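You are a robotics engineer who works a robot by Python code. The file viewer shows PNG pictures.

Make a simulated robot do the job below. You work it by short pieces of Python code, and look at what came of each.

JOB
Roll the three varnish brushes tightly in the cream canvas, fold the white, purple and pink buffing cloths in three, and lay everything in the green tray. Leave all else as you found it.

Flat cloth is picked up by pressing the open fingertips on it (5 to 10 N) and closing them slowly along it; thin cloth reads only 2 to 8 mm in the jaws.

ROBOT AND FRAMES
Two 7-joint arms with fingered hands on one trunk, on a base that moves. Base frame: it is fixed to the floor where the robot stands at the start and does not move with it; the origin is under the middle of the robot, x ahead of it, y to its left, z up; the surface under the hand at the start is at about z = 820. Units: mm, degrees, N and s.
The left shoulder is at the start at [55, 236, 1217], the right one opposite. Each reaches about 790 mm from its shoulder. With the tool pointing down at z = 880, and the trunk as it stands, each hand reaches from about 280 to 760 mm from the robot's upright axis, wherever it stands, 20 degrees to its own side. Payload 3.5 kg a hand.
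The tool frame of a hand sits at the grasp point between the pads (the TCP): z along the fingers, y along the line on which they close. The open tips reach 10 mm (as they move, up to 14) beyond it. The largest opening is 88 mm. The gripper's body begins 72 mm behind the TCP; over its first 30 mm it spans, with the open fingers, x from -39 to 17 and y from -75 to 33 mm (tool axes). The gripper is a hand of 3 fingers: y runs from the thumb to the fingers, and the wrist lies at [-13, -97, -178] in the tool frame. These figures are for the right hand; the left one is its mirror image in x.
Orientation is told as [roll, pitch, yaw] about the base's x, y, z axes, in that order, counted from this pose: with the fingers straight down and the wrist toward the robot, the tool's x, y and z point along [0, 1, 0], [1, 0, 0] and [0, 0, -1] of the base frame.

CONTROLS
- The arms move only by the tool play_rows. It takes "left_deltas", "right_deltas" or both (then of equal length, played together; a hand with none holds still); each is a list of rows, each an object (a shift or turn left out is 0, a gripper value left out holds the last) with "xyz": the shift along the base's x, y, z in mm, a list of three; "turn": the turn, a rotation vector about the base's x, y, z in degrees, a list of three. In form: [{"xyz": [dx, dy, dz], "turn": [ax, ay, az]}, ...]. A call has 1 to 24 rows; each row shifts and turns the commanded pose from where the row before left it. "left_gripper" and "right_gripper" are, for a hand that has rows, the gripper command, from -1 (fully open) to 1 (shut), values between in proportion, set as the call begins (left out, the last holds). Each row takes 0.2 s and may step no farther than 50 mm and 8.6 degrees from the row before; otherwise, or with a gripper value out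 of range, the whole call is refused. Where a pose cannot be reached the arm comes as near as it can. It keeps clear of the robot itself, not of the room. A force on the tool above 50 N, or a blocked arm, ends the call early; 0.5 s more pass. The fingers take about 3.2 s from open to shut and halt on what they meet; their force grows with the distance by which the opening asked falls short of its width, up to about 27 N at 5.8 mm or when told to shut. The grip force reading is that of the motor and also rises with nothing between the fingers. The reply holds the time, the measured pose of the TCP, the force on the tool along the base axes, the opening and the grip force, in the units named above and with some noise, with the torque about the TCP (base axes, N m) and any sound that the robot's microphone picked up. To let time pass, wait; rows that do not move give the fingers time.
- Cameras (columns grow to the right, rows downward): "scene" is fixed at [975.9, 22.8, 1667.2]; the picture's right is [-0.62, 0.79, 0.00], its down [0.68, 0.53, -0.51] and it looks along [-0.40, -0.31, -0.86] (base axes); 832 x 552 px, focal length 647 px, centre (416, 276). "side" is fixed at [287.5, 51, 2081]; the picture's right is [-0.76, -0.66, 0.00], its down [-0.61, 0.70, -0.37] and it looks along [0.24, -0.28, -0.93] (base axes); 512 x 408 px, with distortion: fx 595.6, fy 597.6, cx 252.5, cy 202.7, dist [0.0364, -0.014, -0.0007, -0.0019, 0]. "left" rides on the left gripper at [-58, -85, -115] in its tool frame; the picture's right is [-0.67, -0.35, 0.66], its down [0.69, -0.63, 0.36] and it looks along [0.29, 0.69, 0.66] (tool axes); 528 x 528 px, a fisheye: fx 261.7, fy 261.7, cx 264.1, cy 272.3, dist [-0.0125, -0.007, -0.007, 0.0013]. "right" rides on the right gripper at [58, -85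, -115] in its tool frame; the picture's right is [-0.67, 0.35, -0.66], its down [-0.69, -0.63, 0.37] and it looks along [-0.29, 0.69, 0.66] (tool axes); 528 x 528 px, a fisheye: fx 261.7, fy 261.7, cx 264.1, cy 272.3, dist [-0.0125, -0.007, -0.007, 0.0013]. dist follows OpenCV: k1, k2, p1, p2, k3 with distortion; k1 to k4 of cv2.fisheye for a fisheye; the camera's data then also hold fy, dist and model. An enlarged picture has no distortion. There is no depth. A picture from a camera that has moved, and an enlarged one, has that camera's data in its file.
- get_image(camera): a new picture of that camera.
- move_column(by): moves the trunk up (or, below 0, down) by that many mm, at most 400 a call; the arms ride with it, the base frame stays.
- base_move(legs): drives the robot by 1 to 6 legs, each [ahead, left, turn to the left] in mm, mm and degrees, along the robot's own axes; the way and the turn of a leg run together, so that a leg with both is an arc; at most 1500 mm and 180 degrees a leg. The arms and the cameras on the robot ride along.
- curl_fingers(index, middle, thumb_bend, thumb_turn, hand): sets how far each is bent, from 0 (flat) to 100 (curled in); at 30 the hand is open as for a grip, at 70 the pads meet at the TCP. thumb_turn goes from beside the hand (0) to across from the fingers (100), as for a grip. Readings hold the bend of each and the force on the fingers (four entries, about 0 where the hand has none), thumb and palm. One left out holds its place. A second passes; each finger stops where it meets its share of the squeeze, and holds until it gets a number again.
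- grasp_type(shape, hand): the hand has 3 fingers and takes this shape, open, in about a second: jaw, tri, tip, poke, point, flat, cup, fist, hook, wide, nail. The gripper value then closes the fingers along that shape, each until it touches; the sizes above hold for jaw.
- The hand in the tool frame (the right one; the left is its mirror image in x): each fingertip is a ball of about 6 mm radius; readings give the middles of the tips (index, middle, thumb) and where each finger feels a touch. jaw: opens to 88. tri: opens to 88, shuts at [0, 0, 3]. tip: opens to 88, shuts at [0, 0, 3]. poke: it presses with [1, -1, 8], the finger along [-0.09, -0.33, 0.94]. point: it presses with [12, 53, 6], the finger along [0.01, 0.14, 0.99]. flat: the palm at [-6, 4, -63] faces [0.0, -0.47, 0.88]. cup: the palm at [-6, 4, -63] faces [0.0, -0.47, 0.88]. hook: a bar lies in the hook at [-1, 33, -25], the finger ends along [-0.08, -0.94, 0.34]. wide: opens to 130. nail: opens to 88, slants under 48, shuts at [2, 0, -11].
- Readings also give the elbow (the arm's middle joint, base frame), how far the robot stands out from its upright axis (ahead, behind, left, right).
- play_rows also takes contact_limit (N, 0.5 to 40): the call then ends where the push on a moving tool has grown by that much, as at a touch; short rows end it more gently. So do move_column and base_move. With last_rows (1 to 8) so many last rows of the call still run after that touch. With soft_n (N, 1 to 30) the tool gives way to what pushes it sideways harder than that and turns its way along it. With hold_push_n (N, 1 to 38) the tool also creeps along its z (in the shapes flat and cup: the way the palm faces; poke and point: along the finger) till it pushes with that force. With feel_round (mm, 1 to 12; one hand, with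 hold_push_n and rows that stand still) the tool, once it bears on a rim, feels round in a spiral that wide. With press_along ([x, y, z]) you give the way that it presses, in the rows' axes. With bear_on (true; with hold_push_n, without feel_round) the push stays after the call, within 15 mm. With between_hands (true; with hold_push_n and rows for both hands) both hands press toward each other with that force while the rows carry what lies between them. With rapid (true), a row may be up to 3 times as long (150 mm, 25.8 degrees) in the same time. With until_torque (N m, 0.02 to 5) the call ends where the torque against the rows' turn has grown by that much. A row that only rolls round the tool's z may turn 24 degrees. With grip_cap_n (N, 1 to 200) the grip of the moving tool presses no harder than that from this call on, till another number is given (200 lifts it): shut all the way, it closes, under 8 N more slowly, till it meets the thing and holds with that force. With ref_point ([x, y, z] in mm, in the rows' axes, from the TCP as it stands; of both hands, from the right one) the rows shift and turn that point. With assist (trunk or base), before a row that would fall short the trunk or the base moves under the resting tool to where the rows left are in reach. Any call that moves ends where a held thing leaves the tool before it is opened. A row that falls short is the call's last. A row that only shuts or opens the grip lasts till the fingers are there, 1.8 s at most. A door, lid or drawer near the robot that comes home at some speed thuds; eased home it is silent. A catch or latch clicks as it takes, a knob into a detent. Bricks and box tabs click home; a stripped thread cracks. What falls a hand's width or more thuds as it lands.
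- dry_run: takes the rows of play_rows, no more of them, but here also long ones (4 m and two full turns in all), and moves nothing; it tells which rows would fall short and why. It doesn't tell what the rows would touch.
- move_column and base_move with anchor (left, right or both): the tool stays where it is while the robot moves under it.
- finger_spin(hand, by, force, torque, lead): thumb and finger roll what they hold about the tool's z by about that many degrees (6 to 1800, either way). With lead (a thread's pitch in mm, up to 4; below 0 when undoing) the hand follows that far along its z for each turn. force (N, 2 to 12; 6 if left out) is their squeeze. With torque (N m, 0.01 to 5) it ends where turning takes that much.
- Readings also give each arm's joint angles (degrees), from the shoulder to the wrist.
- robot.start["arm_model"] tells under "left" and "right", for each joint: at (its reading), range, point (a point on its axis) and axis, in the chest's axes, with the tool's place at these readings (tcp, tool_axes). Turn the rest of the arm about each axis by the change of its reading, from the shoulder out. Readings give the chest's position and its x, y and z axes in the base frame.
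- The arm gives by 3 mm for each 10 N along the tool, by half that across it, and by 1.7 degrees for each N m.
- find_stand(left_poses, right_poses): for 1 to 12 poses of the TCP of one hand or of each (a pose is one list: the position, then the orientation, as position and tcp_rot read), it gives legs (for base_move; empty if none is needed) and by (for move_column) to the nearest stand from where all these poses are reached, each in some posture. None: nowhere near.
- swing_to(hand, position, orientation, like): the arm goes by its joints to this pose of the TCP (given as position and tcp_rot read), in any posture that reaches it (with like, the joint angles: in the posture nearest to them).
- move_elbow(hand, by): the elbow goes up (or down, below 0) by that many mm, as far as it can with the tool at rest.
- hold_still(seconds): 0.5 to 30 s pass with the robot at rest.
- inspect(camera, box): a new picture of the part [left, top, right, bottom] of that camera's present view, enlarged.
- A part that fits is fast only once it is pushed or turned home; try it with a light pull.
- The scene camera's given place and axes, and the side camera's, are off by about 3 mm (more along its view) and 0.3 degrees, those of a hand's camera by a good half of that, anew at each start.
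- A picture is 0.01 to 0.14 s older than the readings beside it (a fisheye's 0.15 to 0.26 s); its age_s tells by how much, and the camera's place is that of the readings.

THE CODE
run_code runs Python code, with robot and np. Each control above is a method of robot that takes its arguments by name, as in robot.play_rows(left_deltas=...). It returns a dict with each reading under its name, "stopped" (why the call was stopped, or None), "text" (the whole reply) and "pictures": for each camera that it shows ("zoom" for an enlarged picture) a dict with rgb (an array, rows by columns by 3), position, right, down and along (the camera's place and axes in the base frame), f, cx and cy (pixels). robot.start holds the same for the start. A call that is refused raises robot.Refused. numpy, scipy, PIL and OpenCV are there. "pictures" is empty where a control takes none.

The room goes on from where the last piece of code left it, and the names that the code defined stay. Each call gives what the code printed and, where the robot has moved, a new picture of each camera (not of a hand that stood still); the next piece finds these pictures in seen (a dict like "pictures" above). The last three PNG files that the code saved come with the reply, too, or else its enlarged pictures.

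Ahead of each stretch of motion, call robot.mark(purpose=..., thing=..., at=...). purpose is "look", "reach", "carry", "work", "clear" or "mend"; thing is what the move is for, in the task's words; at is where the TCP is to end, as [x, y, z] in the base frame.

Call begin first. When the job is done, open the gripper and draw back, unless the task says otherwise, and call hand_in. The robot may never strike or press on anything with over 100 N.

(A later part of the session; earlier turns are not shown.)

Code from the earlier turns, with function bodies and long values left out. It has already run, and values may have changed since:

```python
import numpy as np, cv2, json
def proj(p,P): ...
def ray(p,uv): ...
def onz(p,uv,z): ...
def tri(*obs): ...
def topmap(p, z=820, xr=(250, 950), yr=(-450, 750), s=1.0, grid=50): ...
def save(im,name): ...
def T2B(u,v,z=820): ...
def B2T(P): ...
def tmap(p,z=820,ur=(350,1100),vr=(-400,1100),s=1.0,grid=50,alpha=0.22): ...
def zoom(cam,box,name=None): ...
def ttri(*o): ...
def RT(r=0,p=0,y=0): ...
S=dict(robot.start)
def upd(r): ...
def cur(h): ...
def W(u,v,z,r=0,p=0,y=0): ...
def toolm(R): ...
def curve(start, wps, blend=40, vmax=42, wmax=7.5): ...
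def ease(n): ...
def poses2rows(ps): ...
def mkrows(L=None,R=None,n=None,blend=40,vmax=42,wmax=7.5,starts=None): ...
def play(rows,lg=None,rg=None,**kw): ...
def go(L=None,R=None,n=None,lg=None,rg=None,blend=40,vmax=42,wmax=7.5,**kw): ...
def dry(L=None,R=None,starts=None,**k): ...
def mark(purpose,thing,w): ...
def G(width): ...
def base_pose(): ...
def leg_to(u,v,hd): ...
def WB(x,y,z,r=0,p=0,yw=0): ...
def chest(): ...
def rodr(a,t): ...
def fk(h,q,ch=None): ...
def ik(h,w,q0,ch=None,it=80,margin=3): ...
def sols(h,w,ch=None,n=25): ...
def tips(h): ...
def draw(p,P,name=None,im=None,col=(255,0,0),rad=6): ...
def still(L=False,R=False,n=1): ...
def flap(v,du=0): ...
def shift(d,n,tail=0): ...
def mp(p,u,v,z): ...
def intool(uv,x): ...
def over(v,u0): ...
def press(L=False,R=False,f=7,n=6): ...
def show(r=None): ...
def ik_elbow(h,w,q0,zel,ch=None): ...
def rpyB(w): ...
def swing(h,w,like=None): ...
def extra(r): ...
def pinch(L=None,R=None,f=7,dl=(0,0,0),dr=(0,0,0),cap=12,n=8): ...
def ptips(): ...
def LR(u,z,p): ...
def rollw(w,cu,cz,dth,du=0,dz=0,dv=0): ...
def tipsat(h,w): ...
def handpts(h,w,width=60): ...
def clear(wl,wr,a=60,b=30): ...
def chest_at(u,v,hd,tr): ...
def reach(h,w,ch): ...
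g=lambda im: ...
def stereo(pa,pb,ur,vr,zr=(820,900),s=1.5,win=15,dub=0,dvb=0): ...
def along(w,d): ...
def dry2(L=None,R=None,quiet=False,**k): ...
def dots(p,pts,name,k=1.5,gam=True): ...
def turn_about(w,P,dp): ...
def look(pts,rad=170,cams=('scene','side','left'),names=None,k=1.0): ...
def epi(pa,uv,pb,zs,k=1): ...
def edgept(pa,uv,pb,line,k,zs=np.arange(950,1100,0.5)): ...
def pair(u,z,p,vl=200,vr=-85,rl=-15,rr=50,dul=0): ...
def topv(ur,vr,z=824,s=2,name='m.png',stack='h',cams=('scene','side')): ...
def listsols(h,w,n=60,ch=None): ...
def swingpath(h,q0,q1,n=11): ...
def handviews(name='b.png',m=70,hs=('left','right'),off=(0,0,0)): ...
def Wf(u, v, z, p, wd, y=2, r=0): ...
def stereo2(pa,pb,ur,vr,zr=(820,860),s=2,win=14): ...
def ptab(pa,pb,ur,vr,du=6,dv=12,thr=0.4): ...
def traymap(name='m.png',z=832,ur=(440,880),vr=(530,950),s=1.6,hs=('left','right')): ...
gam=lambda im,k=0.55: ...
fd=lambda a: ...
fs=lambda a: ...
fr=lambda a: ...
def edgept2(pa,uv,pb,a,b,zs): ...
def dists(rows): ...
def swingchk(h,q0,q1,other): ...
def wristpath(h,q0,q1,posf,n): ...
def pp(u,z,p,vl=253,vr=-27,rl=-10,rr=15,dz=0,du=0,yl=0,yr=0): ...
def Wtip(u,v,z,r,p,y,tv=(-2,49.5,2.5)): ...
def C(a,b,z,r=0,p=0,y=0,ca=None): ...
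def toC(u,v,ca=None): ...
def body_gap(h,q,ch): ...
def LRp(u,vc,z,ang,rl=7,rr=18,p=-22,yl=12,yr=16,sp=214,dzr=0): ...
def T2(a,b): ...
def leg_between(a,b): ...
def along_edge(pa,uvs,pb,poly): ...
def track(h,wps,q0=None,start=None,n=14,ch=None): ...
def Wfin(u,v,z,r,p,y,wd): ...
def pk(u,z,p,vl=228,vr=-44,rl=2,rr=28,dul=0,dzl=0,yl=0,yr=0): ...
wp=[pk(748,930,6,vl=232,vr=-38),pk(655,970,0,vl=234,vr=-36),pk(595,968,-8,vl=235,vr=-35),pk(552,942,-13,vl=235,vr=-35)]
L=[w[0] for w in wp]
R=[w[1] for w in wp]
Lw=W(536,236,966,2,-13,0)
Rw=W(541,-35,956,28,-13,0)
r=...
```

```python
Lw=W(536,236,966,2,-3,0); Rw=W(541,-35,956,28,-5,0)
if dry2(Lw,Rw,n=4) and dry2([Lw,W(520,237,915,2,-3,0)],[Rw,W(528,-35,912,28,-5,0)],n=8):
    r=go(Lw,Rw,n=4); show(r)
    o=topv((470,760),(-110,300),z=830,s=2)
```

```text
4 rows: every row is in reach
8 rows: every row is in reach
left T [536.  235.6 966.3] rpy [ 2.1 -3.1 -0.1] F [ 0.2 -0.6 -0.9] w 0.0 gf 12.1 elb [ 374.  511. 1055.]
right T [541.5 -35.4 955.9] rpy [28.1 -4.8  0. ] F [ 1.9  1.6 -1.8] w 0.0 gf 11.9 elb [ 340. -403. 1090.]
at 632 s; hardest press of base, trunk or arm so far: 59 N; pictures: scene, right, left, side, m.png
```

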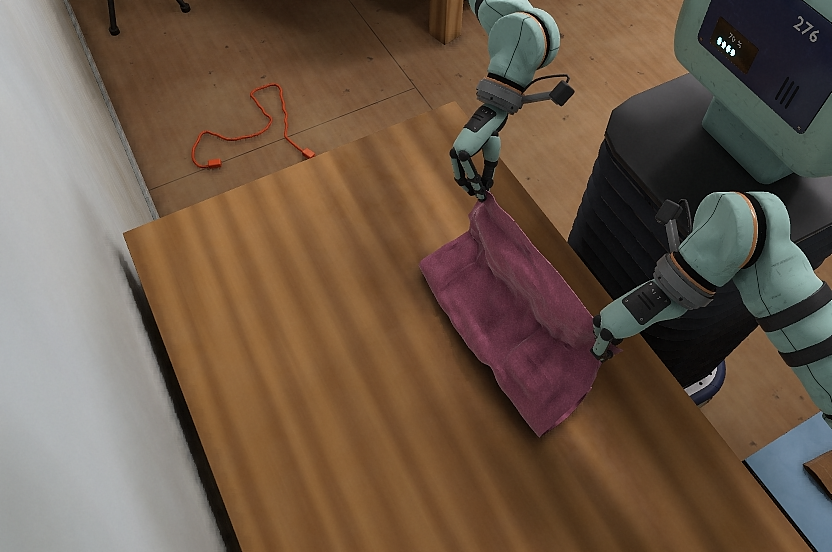

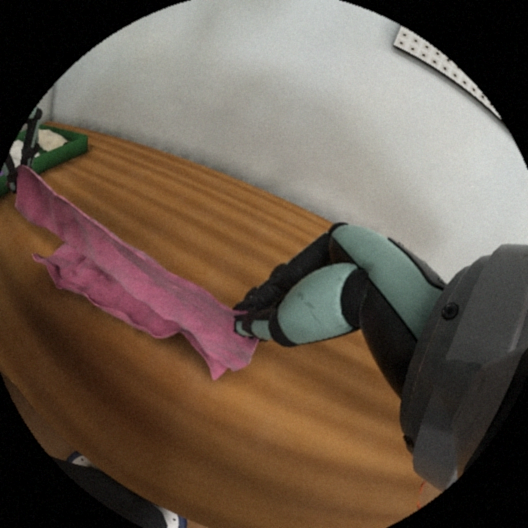

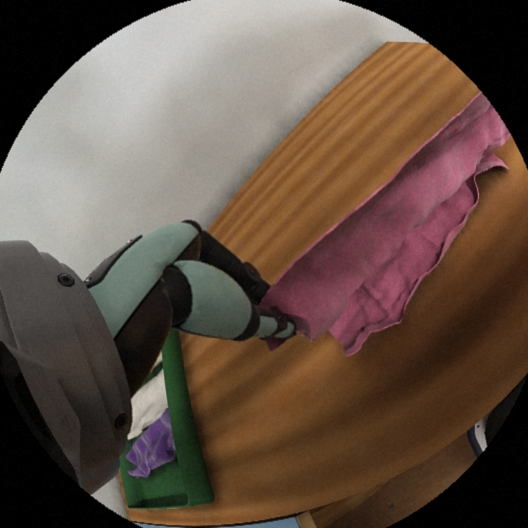

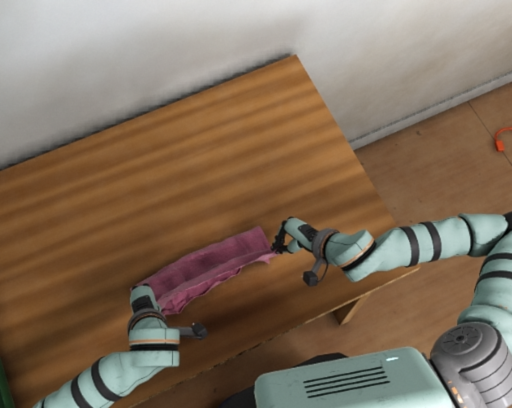

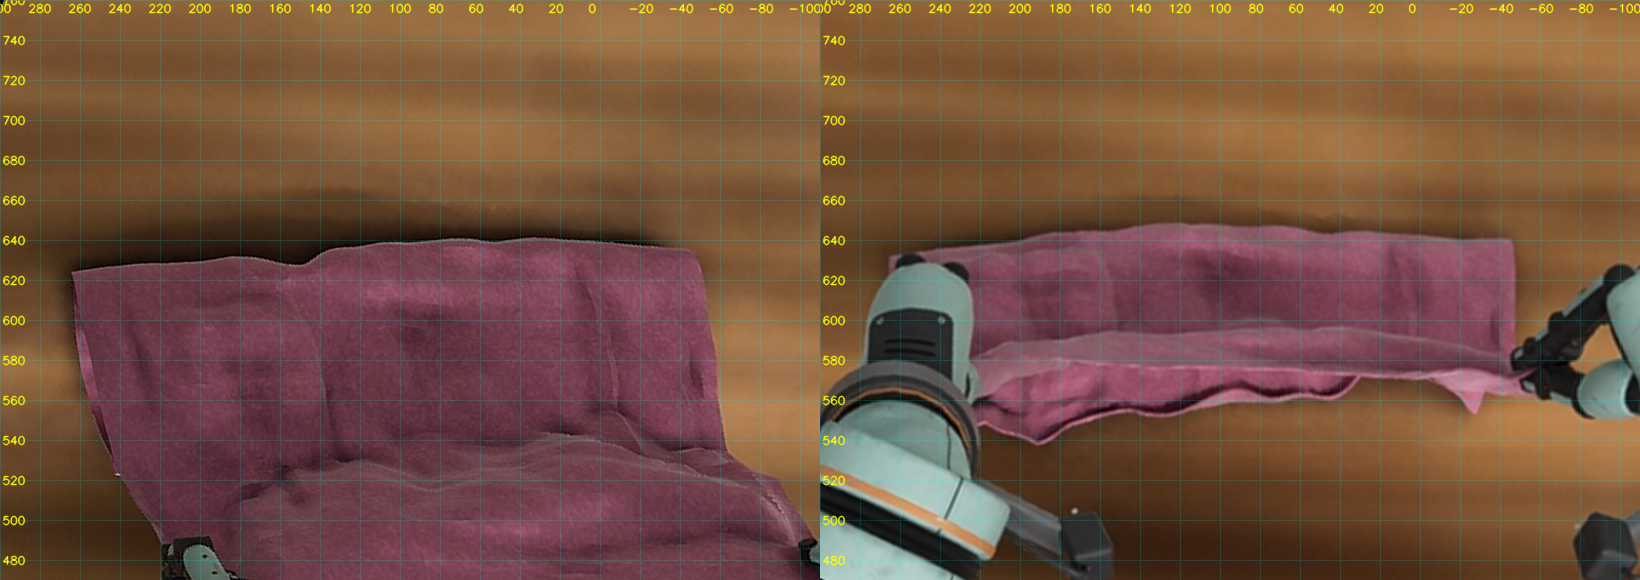

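```python
L=[W(514,237,918,2,-2,0),W(530,237,895,2,5,0),W(576,238,878,2,14,0)]
R=[W(526,-35,916,27,-3,0),W(542,-35,894,26,5,0),W(587,-34,878,24,14,0)]
mark('work','pink cloth',L[-1])
if dry2(L,R,n=11,blend=15):
    r=go(L,R,n=11,blend=15); show(r)
    o=topv((470,720),(-110,300),z=835,s=2)
    pl=robot.get_image(camera='left')['pictures']['left']; pr=robot.get_image(camera='right')['pictures']['right']
    save(np.hstack([g(pl['rgb']),g(pr['rgb'])]),'c.png')
```

```text
11 rows: every row is in reach
left T [576.2 237.9 878. ] rpy [ 1.8 13.8  0. ] F [ 0.6 -1.6  1.2] w 0.0 gf 12.0 elb [ 382.  493. 1043.]
right T [586.6 -33.7 877.7] rpy [23.8 14.1  0.2] F [-0.   0.9 -0.4] w 0.0 gf 12.3 elb [ 388. -366. 1090.]
at 634 s; hardest press of base, trunk or arm so far: 59 N; pictures: scene, right, left, side, m.png, c.png
```

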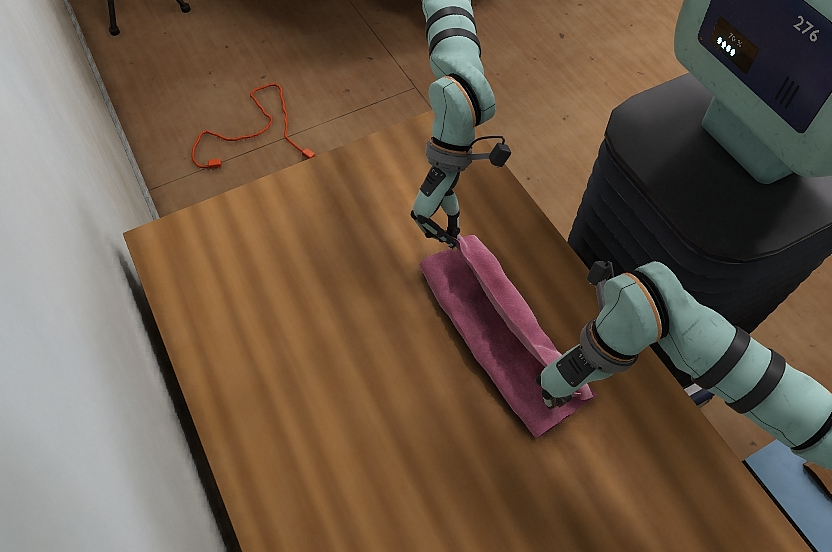

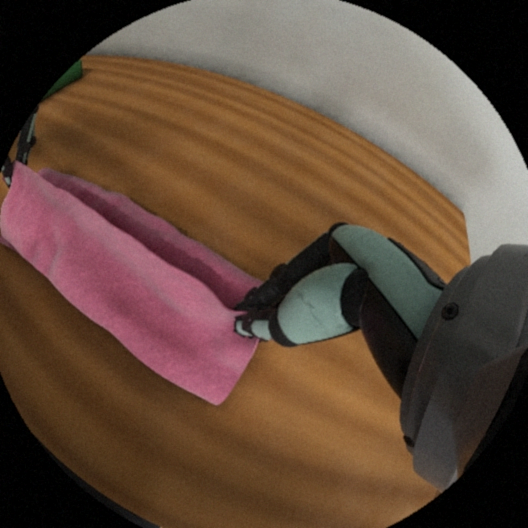

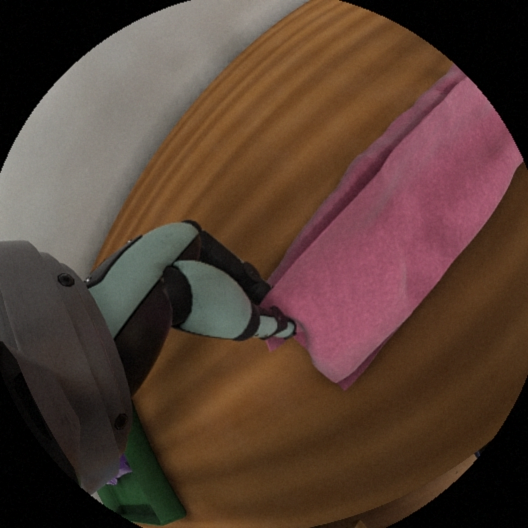

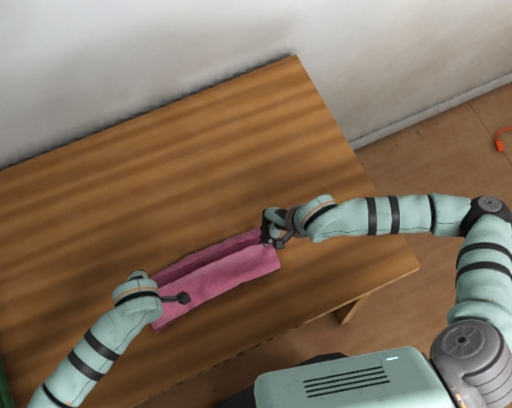

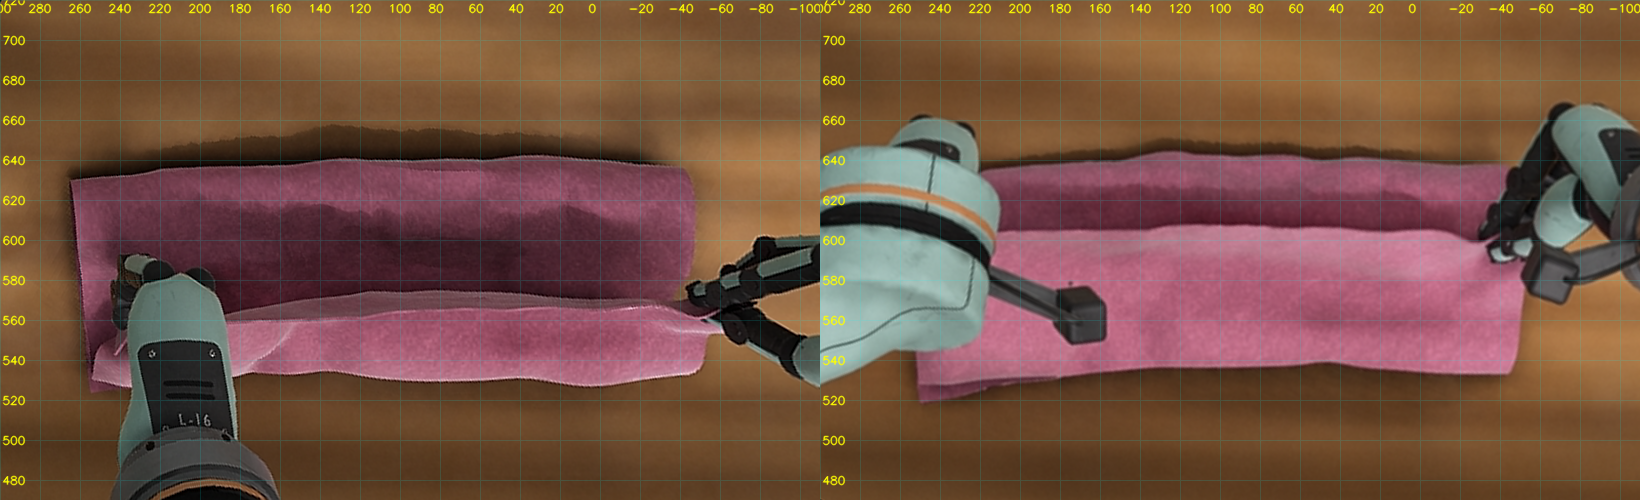

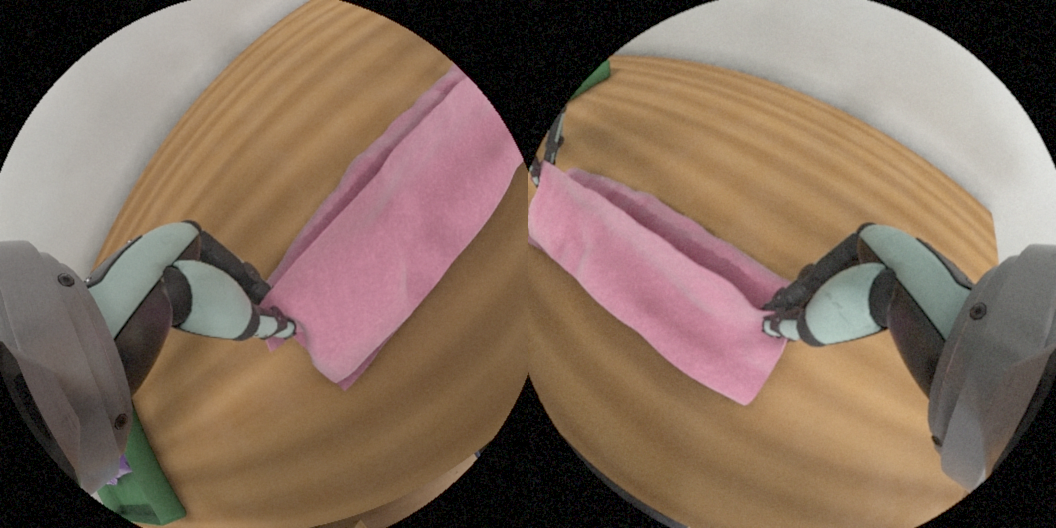

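```python
Lw=W(612,239,852,2,30,0); Rw=W(622,-33,852,20,30,0)
mark('work','pink cloth',Lw)
if dry2(Lw,Rw,n=6):
    r=go(Lw,Rw,n=6); show(r); ptips()
    o=topv((470,720),(-110,300),z=835,s=2)
    handviews(m=130)
```

```text
6 rows: every row is in reach
left T [612.2 238.9 851.3] rpy [ 2.1 30.1  0.1] F [-0.3 -1.6  1.6] w 0.0 gf 12.2 elb [ 419.  456. 1050.]
right T [623.  -33.4 852.1] rpy [19.9 29.9 -0.3] F [ 1.2 -0.6  0.8] w 0.0 gf 11.7 elb [ 431. -319. 1098.]
left [[611.6, 233.8, 849.1], [610.4, 246.9, 847.7], [606.1, 239.8, 850.4]]
right [[624.5, -27.0, 851.2], [616.8, -41.4, 848.9], [617.8, -32.7, 851.0]]
at 636 s; hardest press of base, trunk or arm so far: 59 N; pictures: scene, right, left, side, m.png, b.png
```

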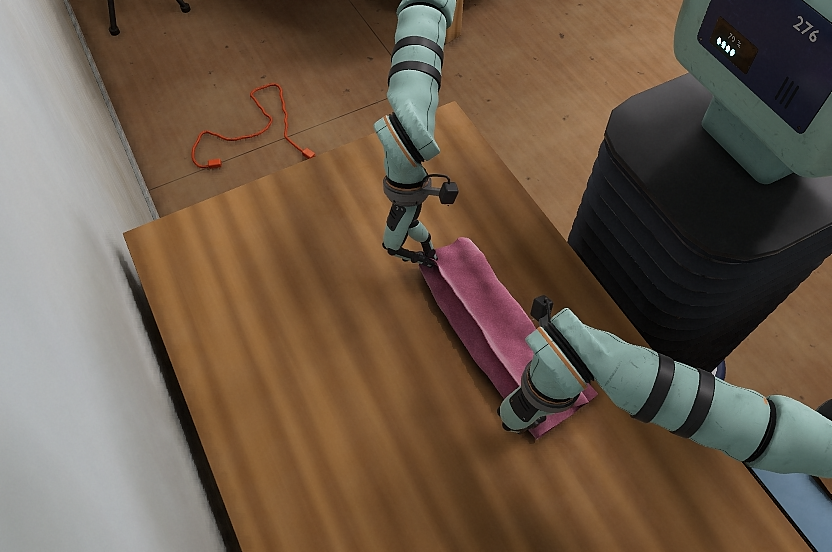

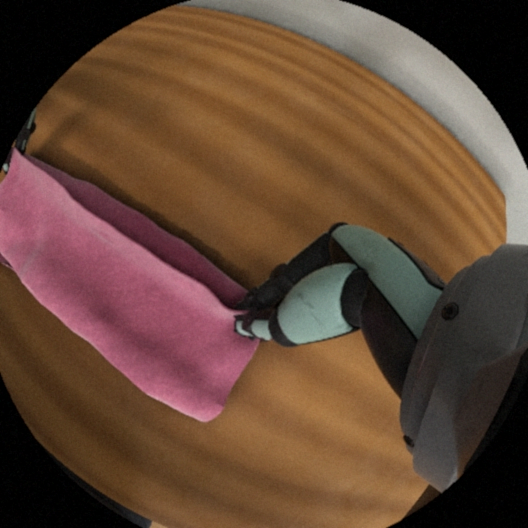

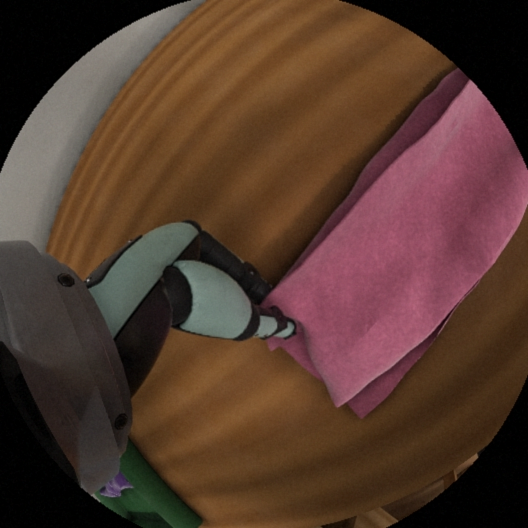

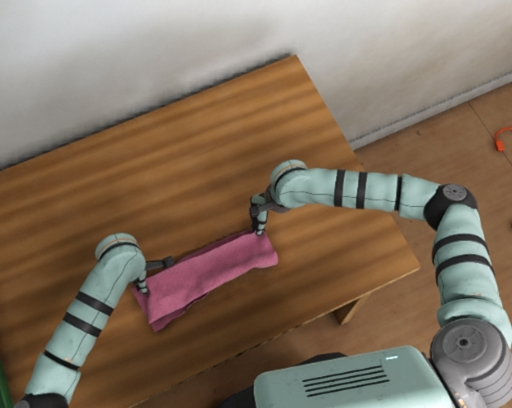

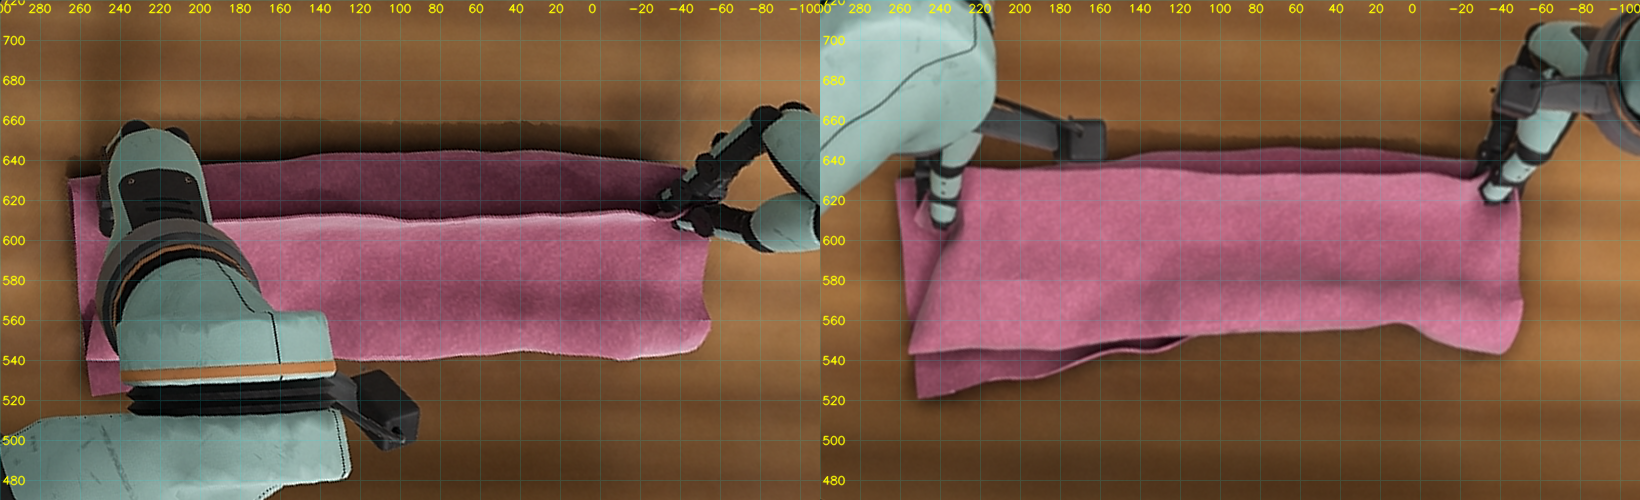

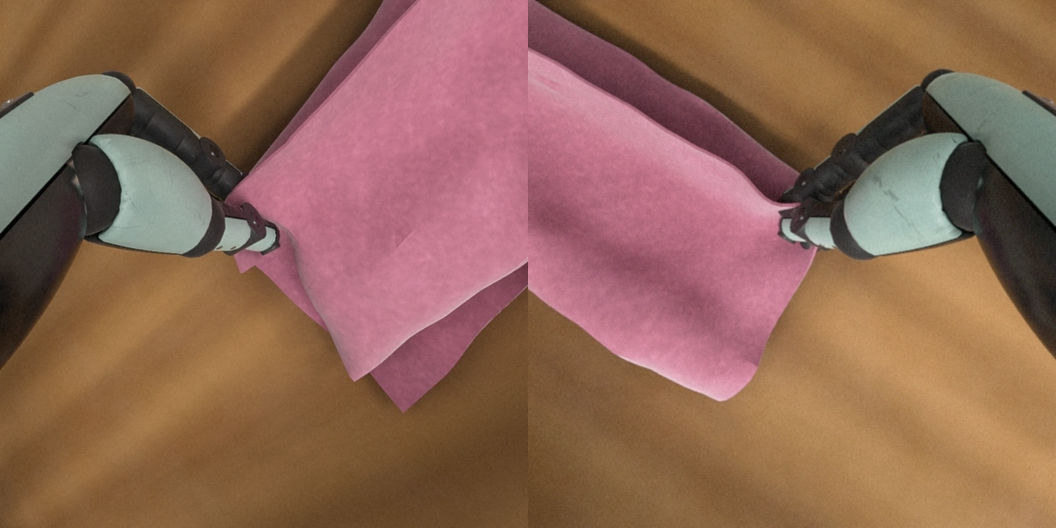

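```python
L=[W(616,239,848,2,38,0),W(624,239,852,2,38,0),W(640,238,862,2,32,2),W(640,222,890,2,15,6)]
R=[W(626,-33,849,18,38,0),W(634,-33,853,18,38,0),W(650,-32,863,16,32,2),W(648,-12,890,8,15,6)]
mark('clear','pink cloth',L[-1])
if dry2(L,R,n=12,blend=8):
    r=go(L[0],R[0],n=3)
    r=go(L[1],R[1],n=5,lg=G(42),rg=G(42))
    r=go(L[2:],R[2:],n=7,blend=8); show(r)
    o=topv((470,720),(-110,300),z=835,s=2)
    hv=handviews(m=170)
```

```text
12 rows: every row is in reach
left T [640.  221.6 890.2] rpy [ 1.8 15.1  5.9] F [ 0.1 -0.9  1.4] w 42.2 gf 0.0 elb [ 425.  458. 1060.]
right T [648.  -11.7 890.1] rpy [ 7.6 15.   5.9] F [ 1.1  0.6 -1.1] w 42.6 gf 0.1 elb [ 455. -298. 1123.]
at 641 s; hardest press of base, trunk or arm so far: 59 N; pictures: scene, right, left, side, m.png, b.png
```

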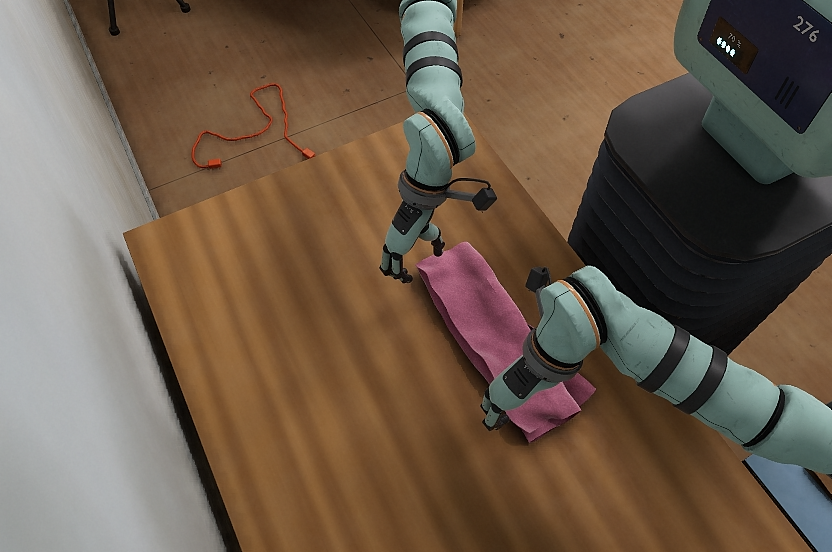

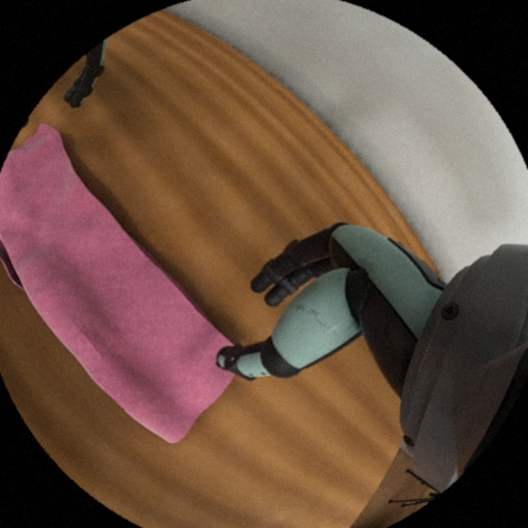

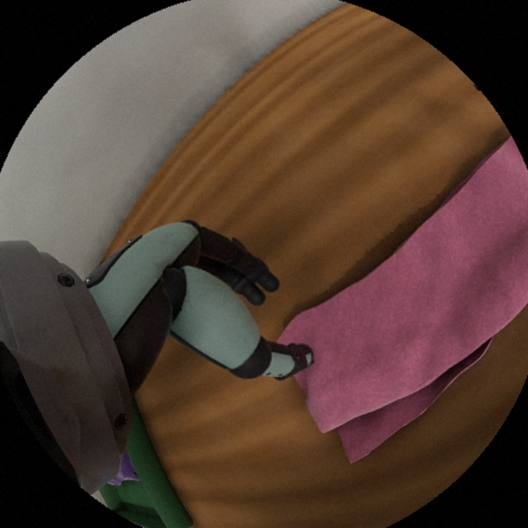

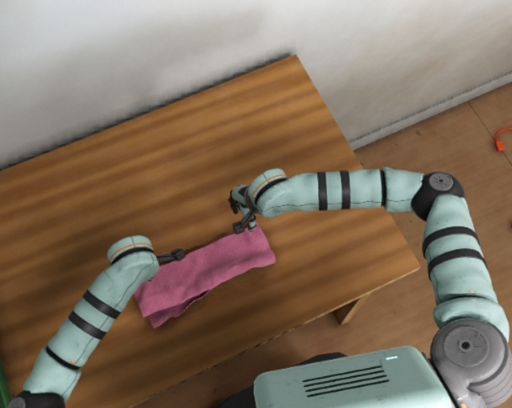

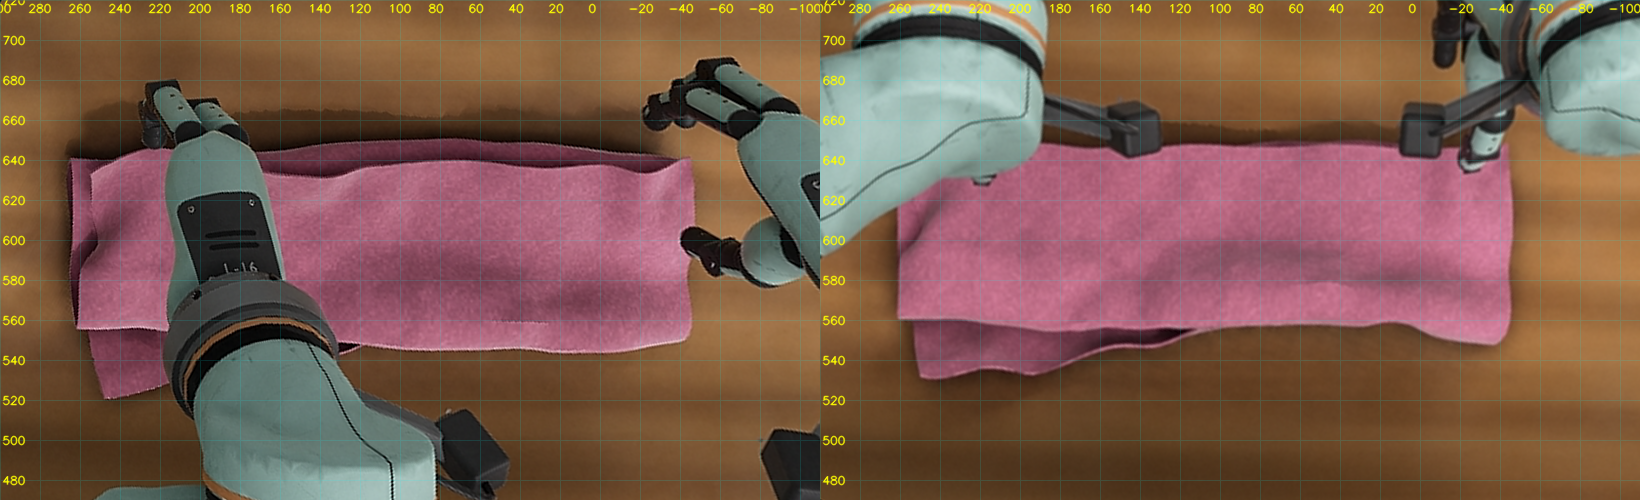

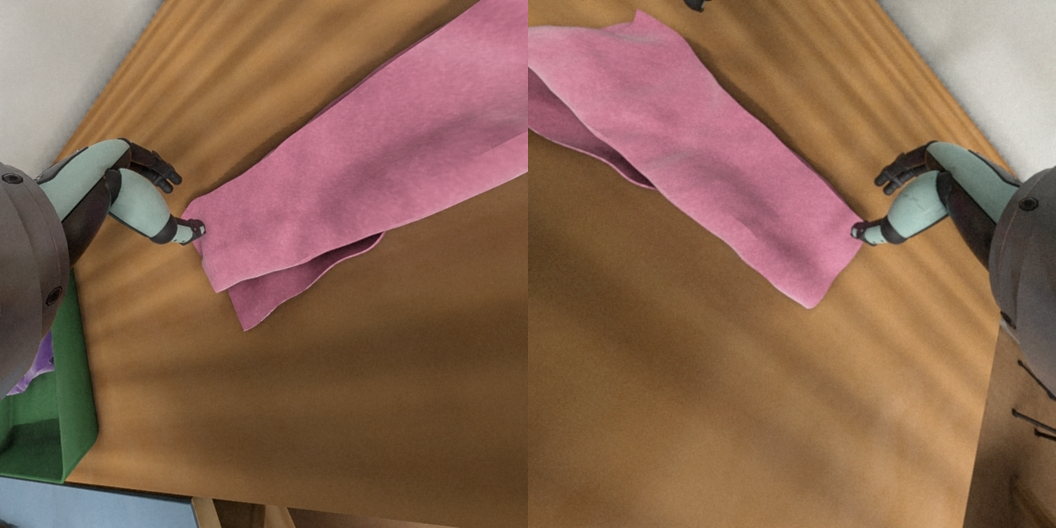

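```python
Lw=W(631,220,836,0,3,7); Rw=W(635,-6,836,1,3,9)
print(tipsat('left',Lw),tipsat('right',Rw))
mark('reach','pink cloth',Lw)
if dry2(Lw,Rw,n=6):
    r=go([W(634,220,862,1,6,7),Lw],[W(638,-7,862,3,6,8),Rw],n=7,lg=G(33),rg=G(33),grip_cap_n=12,blend=12)
    r=press(True,True,f=6,n=4); show(r); ptips()
    handviews(m=90)
    o=topv((470,720),(-110,300),z=830,s=2,cams=('scene',))
```

```text
[[657.9 218.1 831.4]
 [656.7 231.2 832.1]
 [603.3 216.9 835.4]] [[660.9   3.6 831.7]
 [663.3 -10.4 831.5]
 [607.9 -10.6 834.3]]
6 rows: every row is in reach
left T [631.  219.9 831.5] rpy [-0.2  2.8  7.1] F [0.6 0.8 4.3] w 34.0 gf 0.0 elb [ 387.  466. 1022.]
right T [634.4  -5.6 831.1] rpy [1.2 3.  8.9] F [3.1 0.1 0.6] w 33.0 gf 0.0 elb [ 438. -293. 1082.]
left [[653.1, 217.9, 827.6], [652.1, 231.7, 827.7], [607.9, 217.3, 830.5]]
right [[655.3, 3.2, 827.4], [657.2, -10.9, 827.3], [612.6, -9.0, 830.3]]
at 644 s; hardest press of base, trunk or arm so far: 59 N; pictures: scene, right, left, side, b.png, m.png
```

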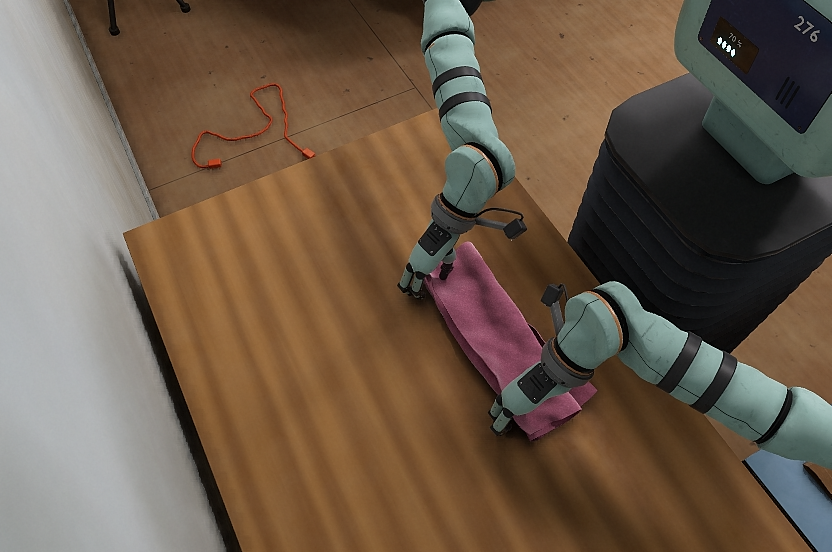

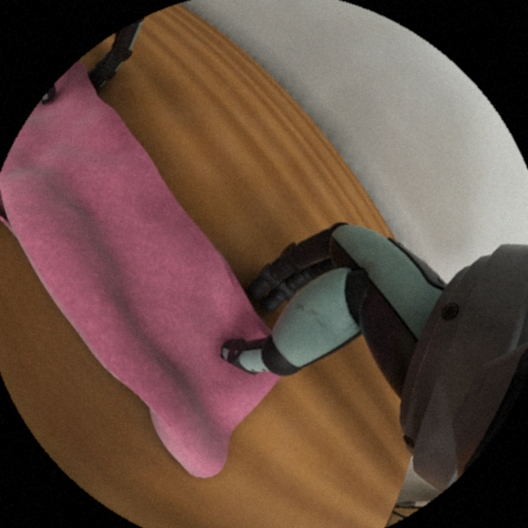

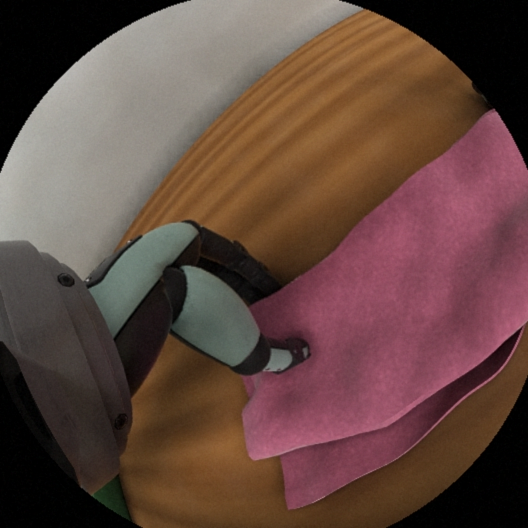

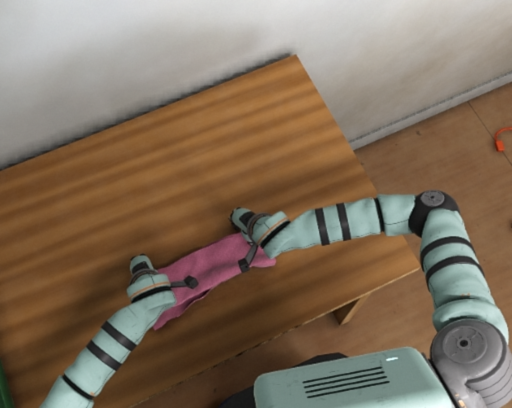

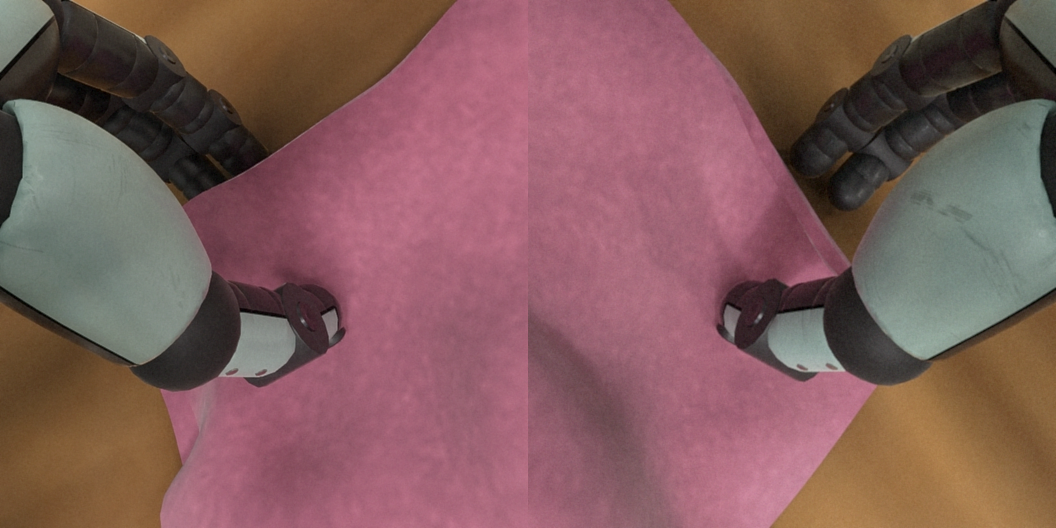

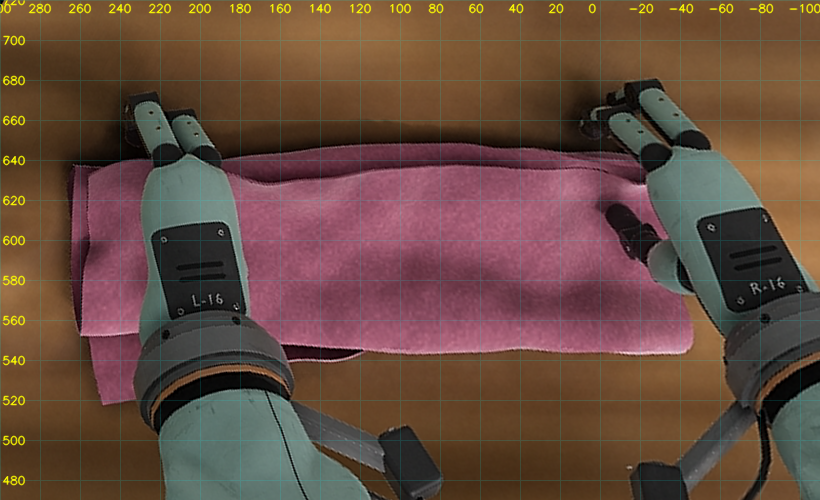

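```python
r=play({'left_deltas':shift(tuple(T2B(-7,-1,0)),6,4),'right_deltas':shift(tuple(T2B(-7,-1,0)),6,4)},lg=1,rg=1,hold_push_n=6); show(r); ptips()
l0=B2T(cur('left')[0]); r0=B2T(cur('right')[0])
L=[W(l0[0]-12,l0[1],880,0,3,7),W(l0[0]-15,l0[1],975,3,0,8)]
R=[W(r0[0]-12,r0[1],880,3,3,9),W(r0[0]-15,r0[1],975,12,0,12)]
mark('carry','pink cloth',L[-1])
r=go(L,R,n=9); show(r)
o=look([(610,220,975),(610,-6,975),(610,220,870),(610,-6,870)],rad=70,cams=('scene','side'))
pl=robot.get_image(camera='left')['pictures']['left']; pr=robot.get_image(camera='right')['pictures']['right']
save(np.hstack([g(pl['rgb']),g(pr['rgb'])]),'c.png')
```

```text
left T [624.5 218.8 832. ] rpy [-0.2  2.9  7.1] F [ 2.2 -0.6  4.6] w 0.0 gf 11.6 elb [ 384.  467. 1020.]
right T [627.6  -6.4 830.3] rpy [1.3 3.  9. ] F [3.  1.5 4.4] w 0.0 gf 12.1 elb [ 436. -296. 1080.]
left [[627.5, 215.3, 827.5], [624.4, 228.7, 828.4], [615.7, 218.6, 829.4]]
right [[629.9, 0.1, 827.5], [630.7, -15.5, 827.4], [617.4, -7.3, 829.0]]
left T [609.2 218.4 973.4] rpy [3.2 0.1 7.9] F [-0.6 -0.9 -0.5] w 0.0 gf 12.2 elb [ 423.  467. 1068.]
right T [612.4  -7.1 973.2] rpy [11.6  0.  12. ] F [ 1.5  0.9 -1.1] w 0.0 gf 11.4 elb [ 432. -346. 1150.]
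at 650 s; hardest press of base, trunk or arm so far: 59 N; pictures: scene, right, left, side, k_scene.png, k_side.png, c.png
```

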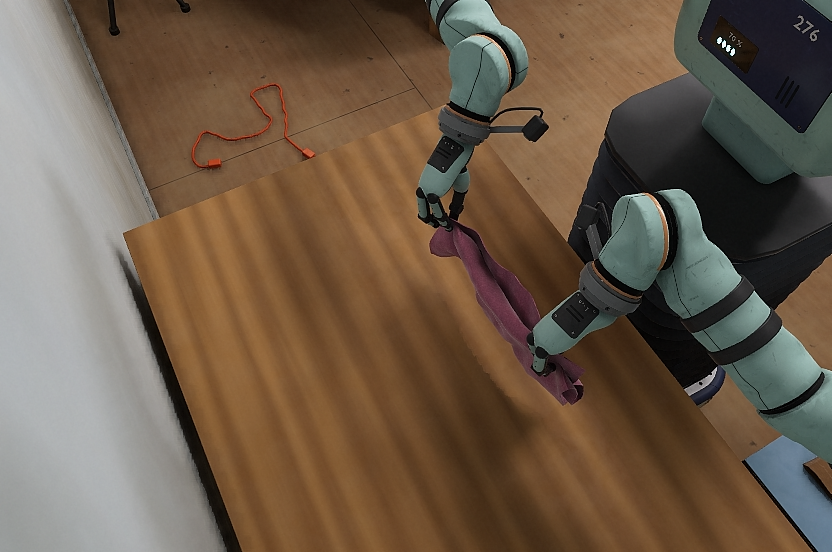

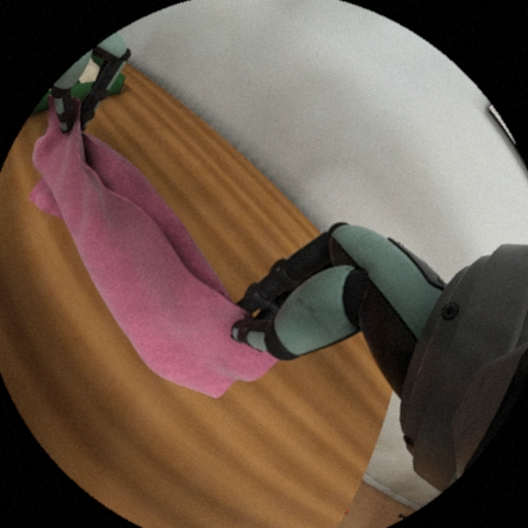

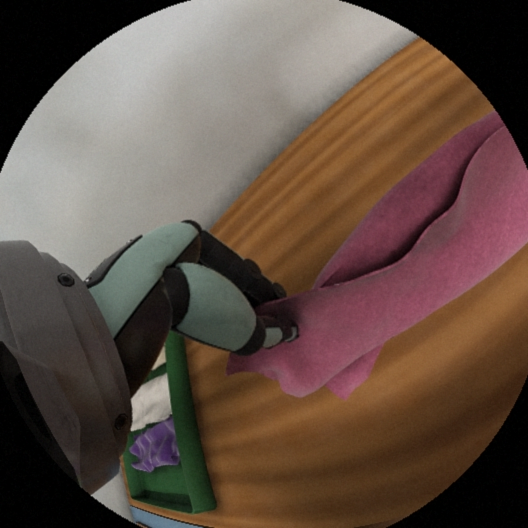

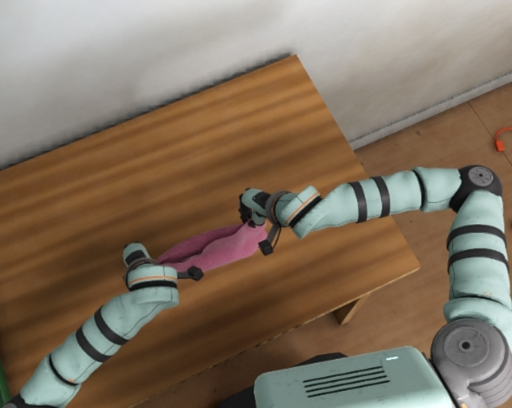

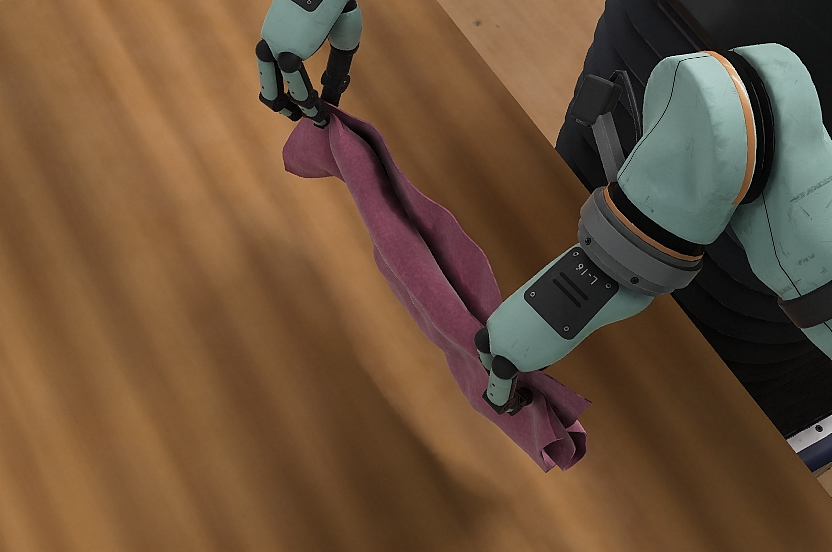

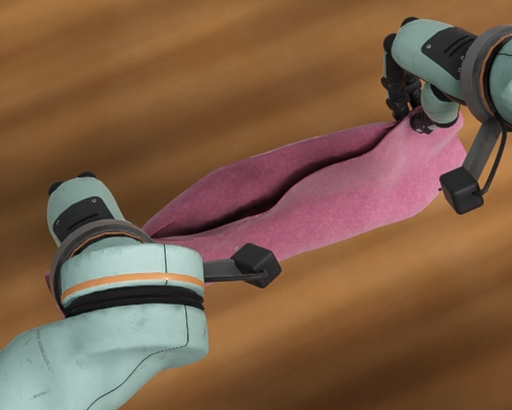

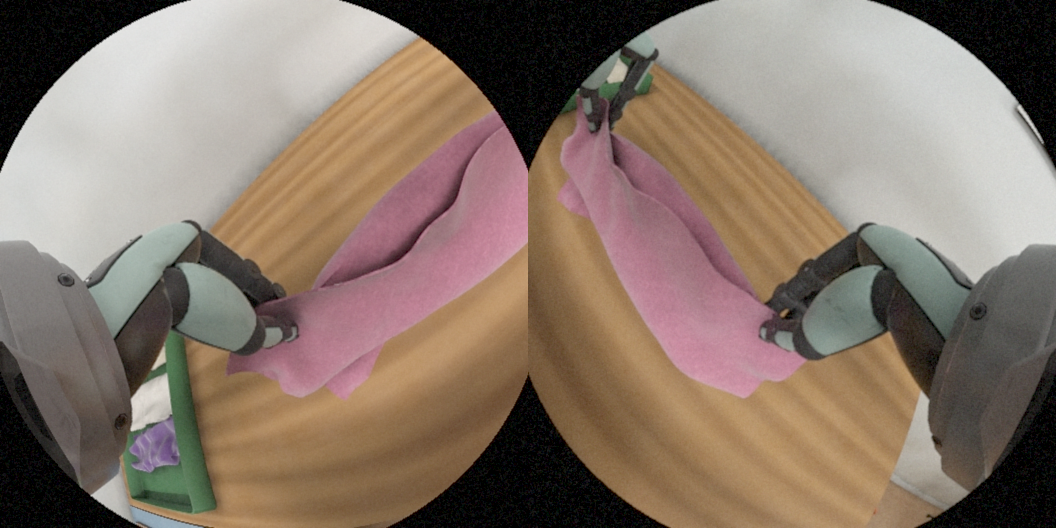

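```python
print('A left',ttri((pl,(345,398)),(pr,(34,200))),'fold2 left',ttri((pl,(303,396)),(pr,(35,160))))
print('right end',ttri((pr,(220,396)),(o['side'],(462,185))))
Lw=W(640,230,1075,5,0,8); Rw=W(643,4,1075,18,0,14)
mark('carry','pink cloth',W(480,845,1050))
r=go(Lw,Rw,n=5); show(r)
legs=[leg_to(148,172,25)]; print(legs)
r=upd(robot.base_move(legs=legs)); print(extra(r),r['stopped'],base_pose()); show(r)
print(S['left_joint angles'],S['right_joint angles'])
```

```text
A left (array([570. , 248.7, 867.1]), [3.0, 3.0]) fold2 left (array([578.5, 258.2, 915.3]), [2.5, 2.5])
right end (array([ 519.8,    6.7, 1099.1]), [3.7, 3.7])
left T [ 639.6  230.6 1075.1] rpy [ 4.7 -0.3  7.9] F [ 0.  -1.6  0.5] w 0.0 gf 11.6 elb [ 459.  470. 1150.]
right T [ 643.     4.3 1075.8] rpy [18.2 -0.1 14. ] F [ 1.9 -0.2 -0.1] w 0.0 gf 11.6 elb [ 443. -344. 1204.]
[[15.464888736671687, 98.55948669857665, 26.5]]
[] None (np.float64(148.61277460409886), np.float64(175.778193256363), np.float64(24.799999999999997))
left T [ 516.   529.5 1074.6] rpy [ 4.9 -0.3 34. ] F [ 1.2 -0.7  0.1] w 0.0 gf 12.1 elb [ 250.  665. 1151.]
right T [ 618.5  327.8 1075.3] rpy [18.2 -0.1 40.2] F [-0.5 -0.1 -0.8] w 0.0 gf 12.0 elb [ 593.  -74. 1203.]
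[64.7, 49.8, -41.3, 120.1, 99.7, -140.1, 124.6] [75.6, 55.4, -57.7, 113.7, 86.4, -76.4, 88.8]
at 654 s; hardest press of base, trunk or arm so far: 59 N; pictures: scene, right, left, side
```

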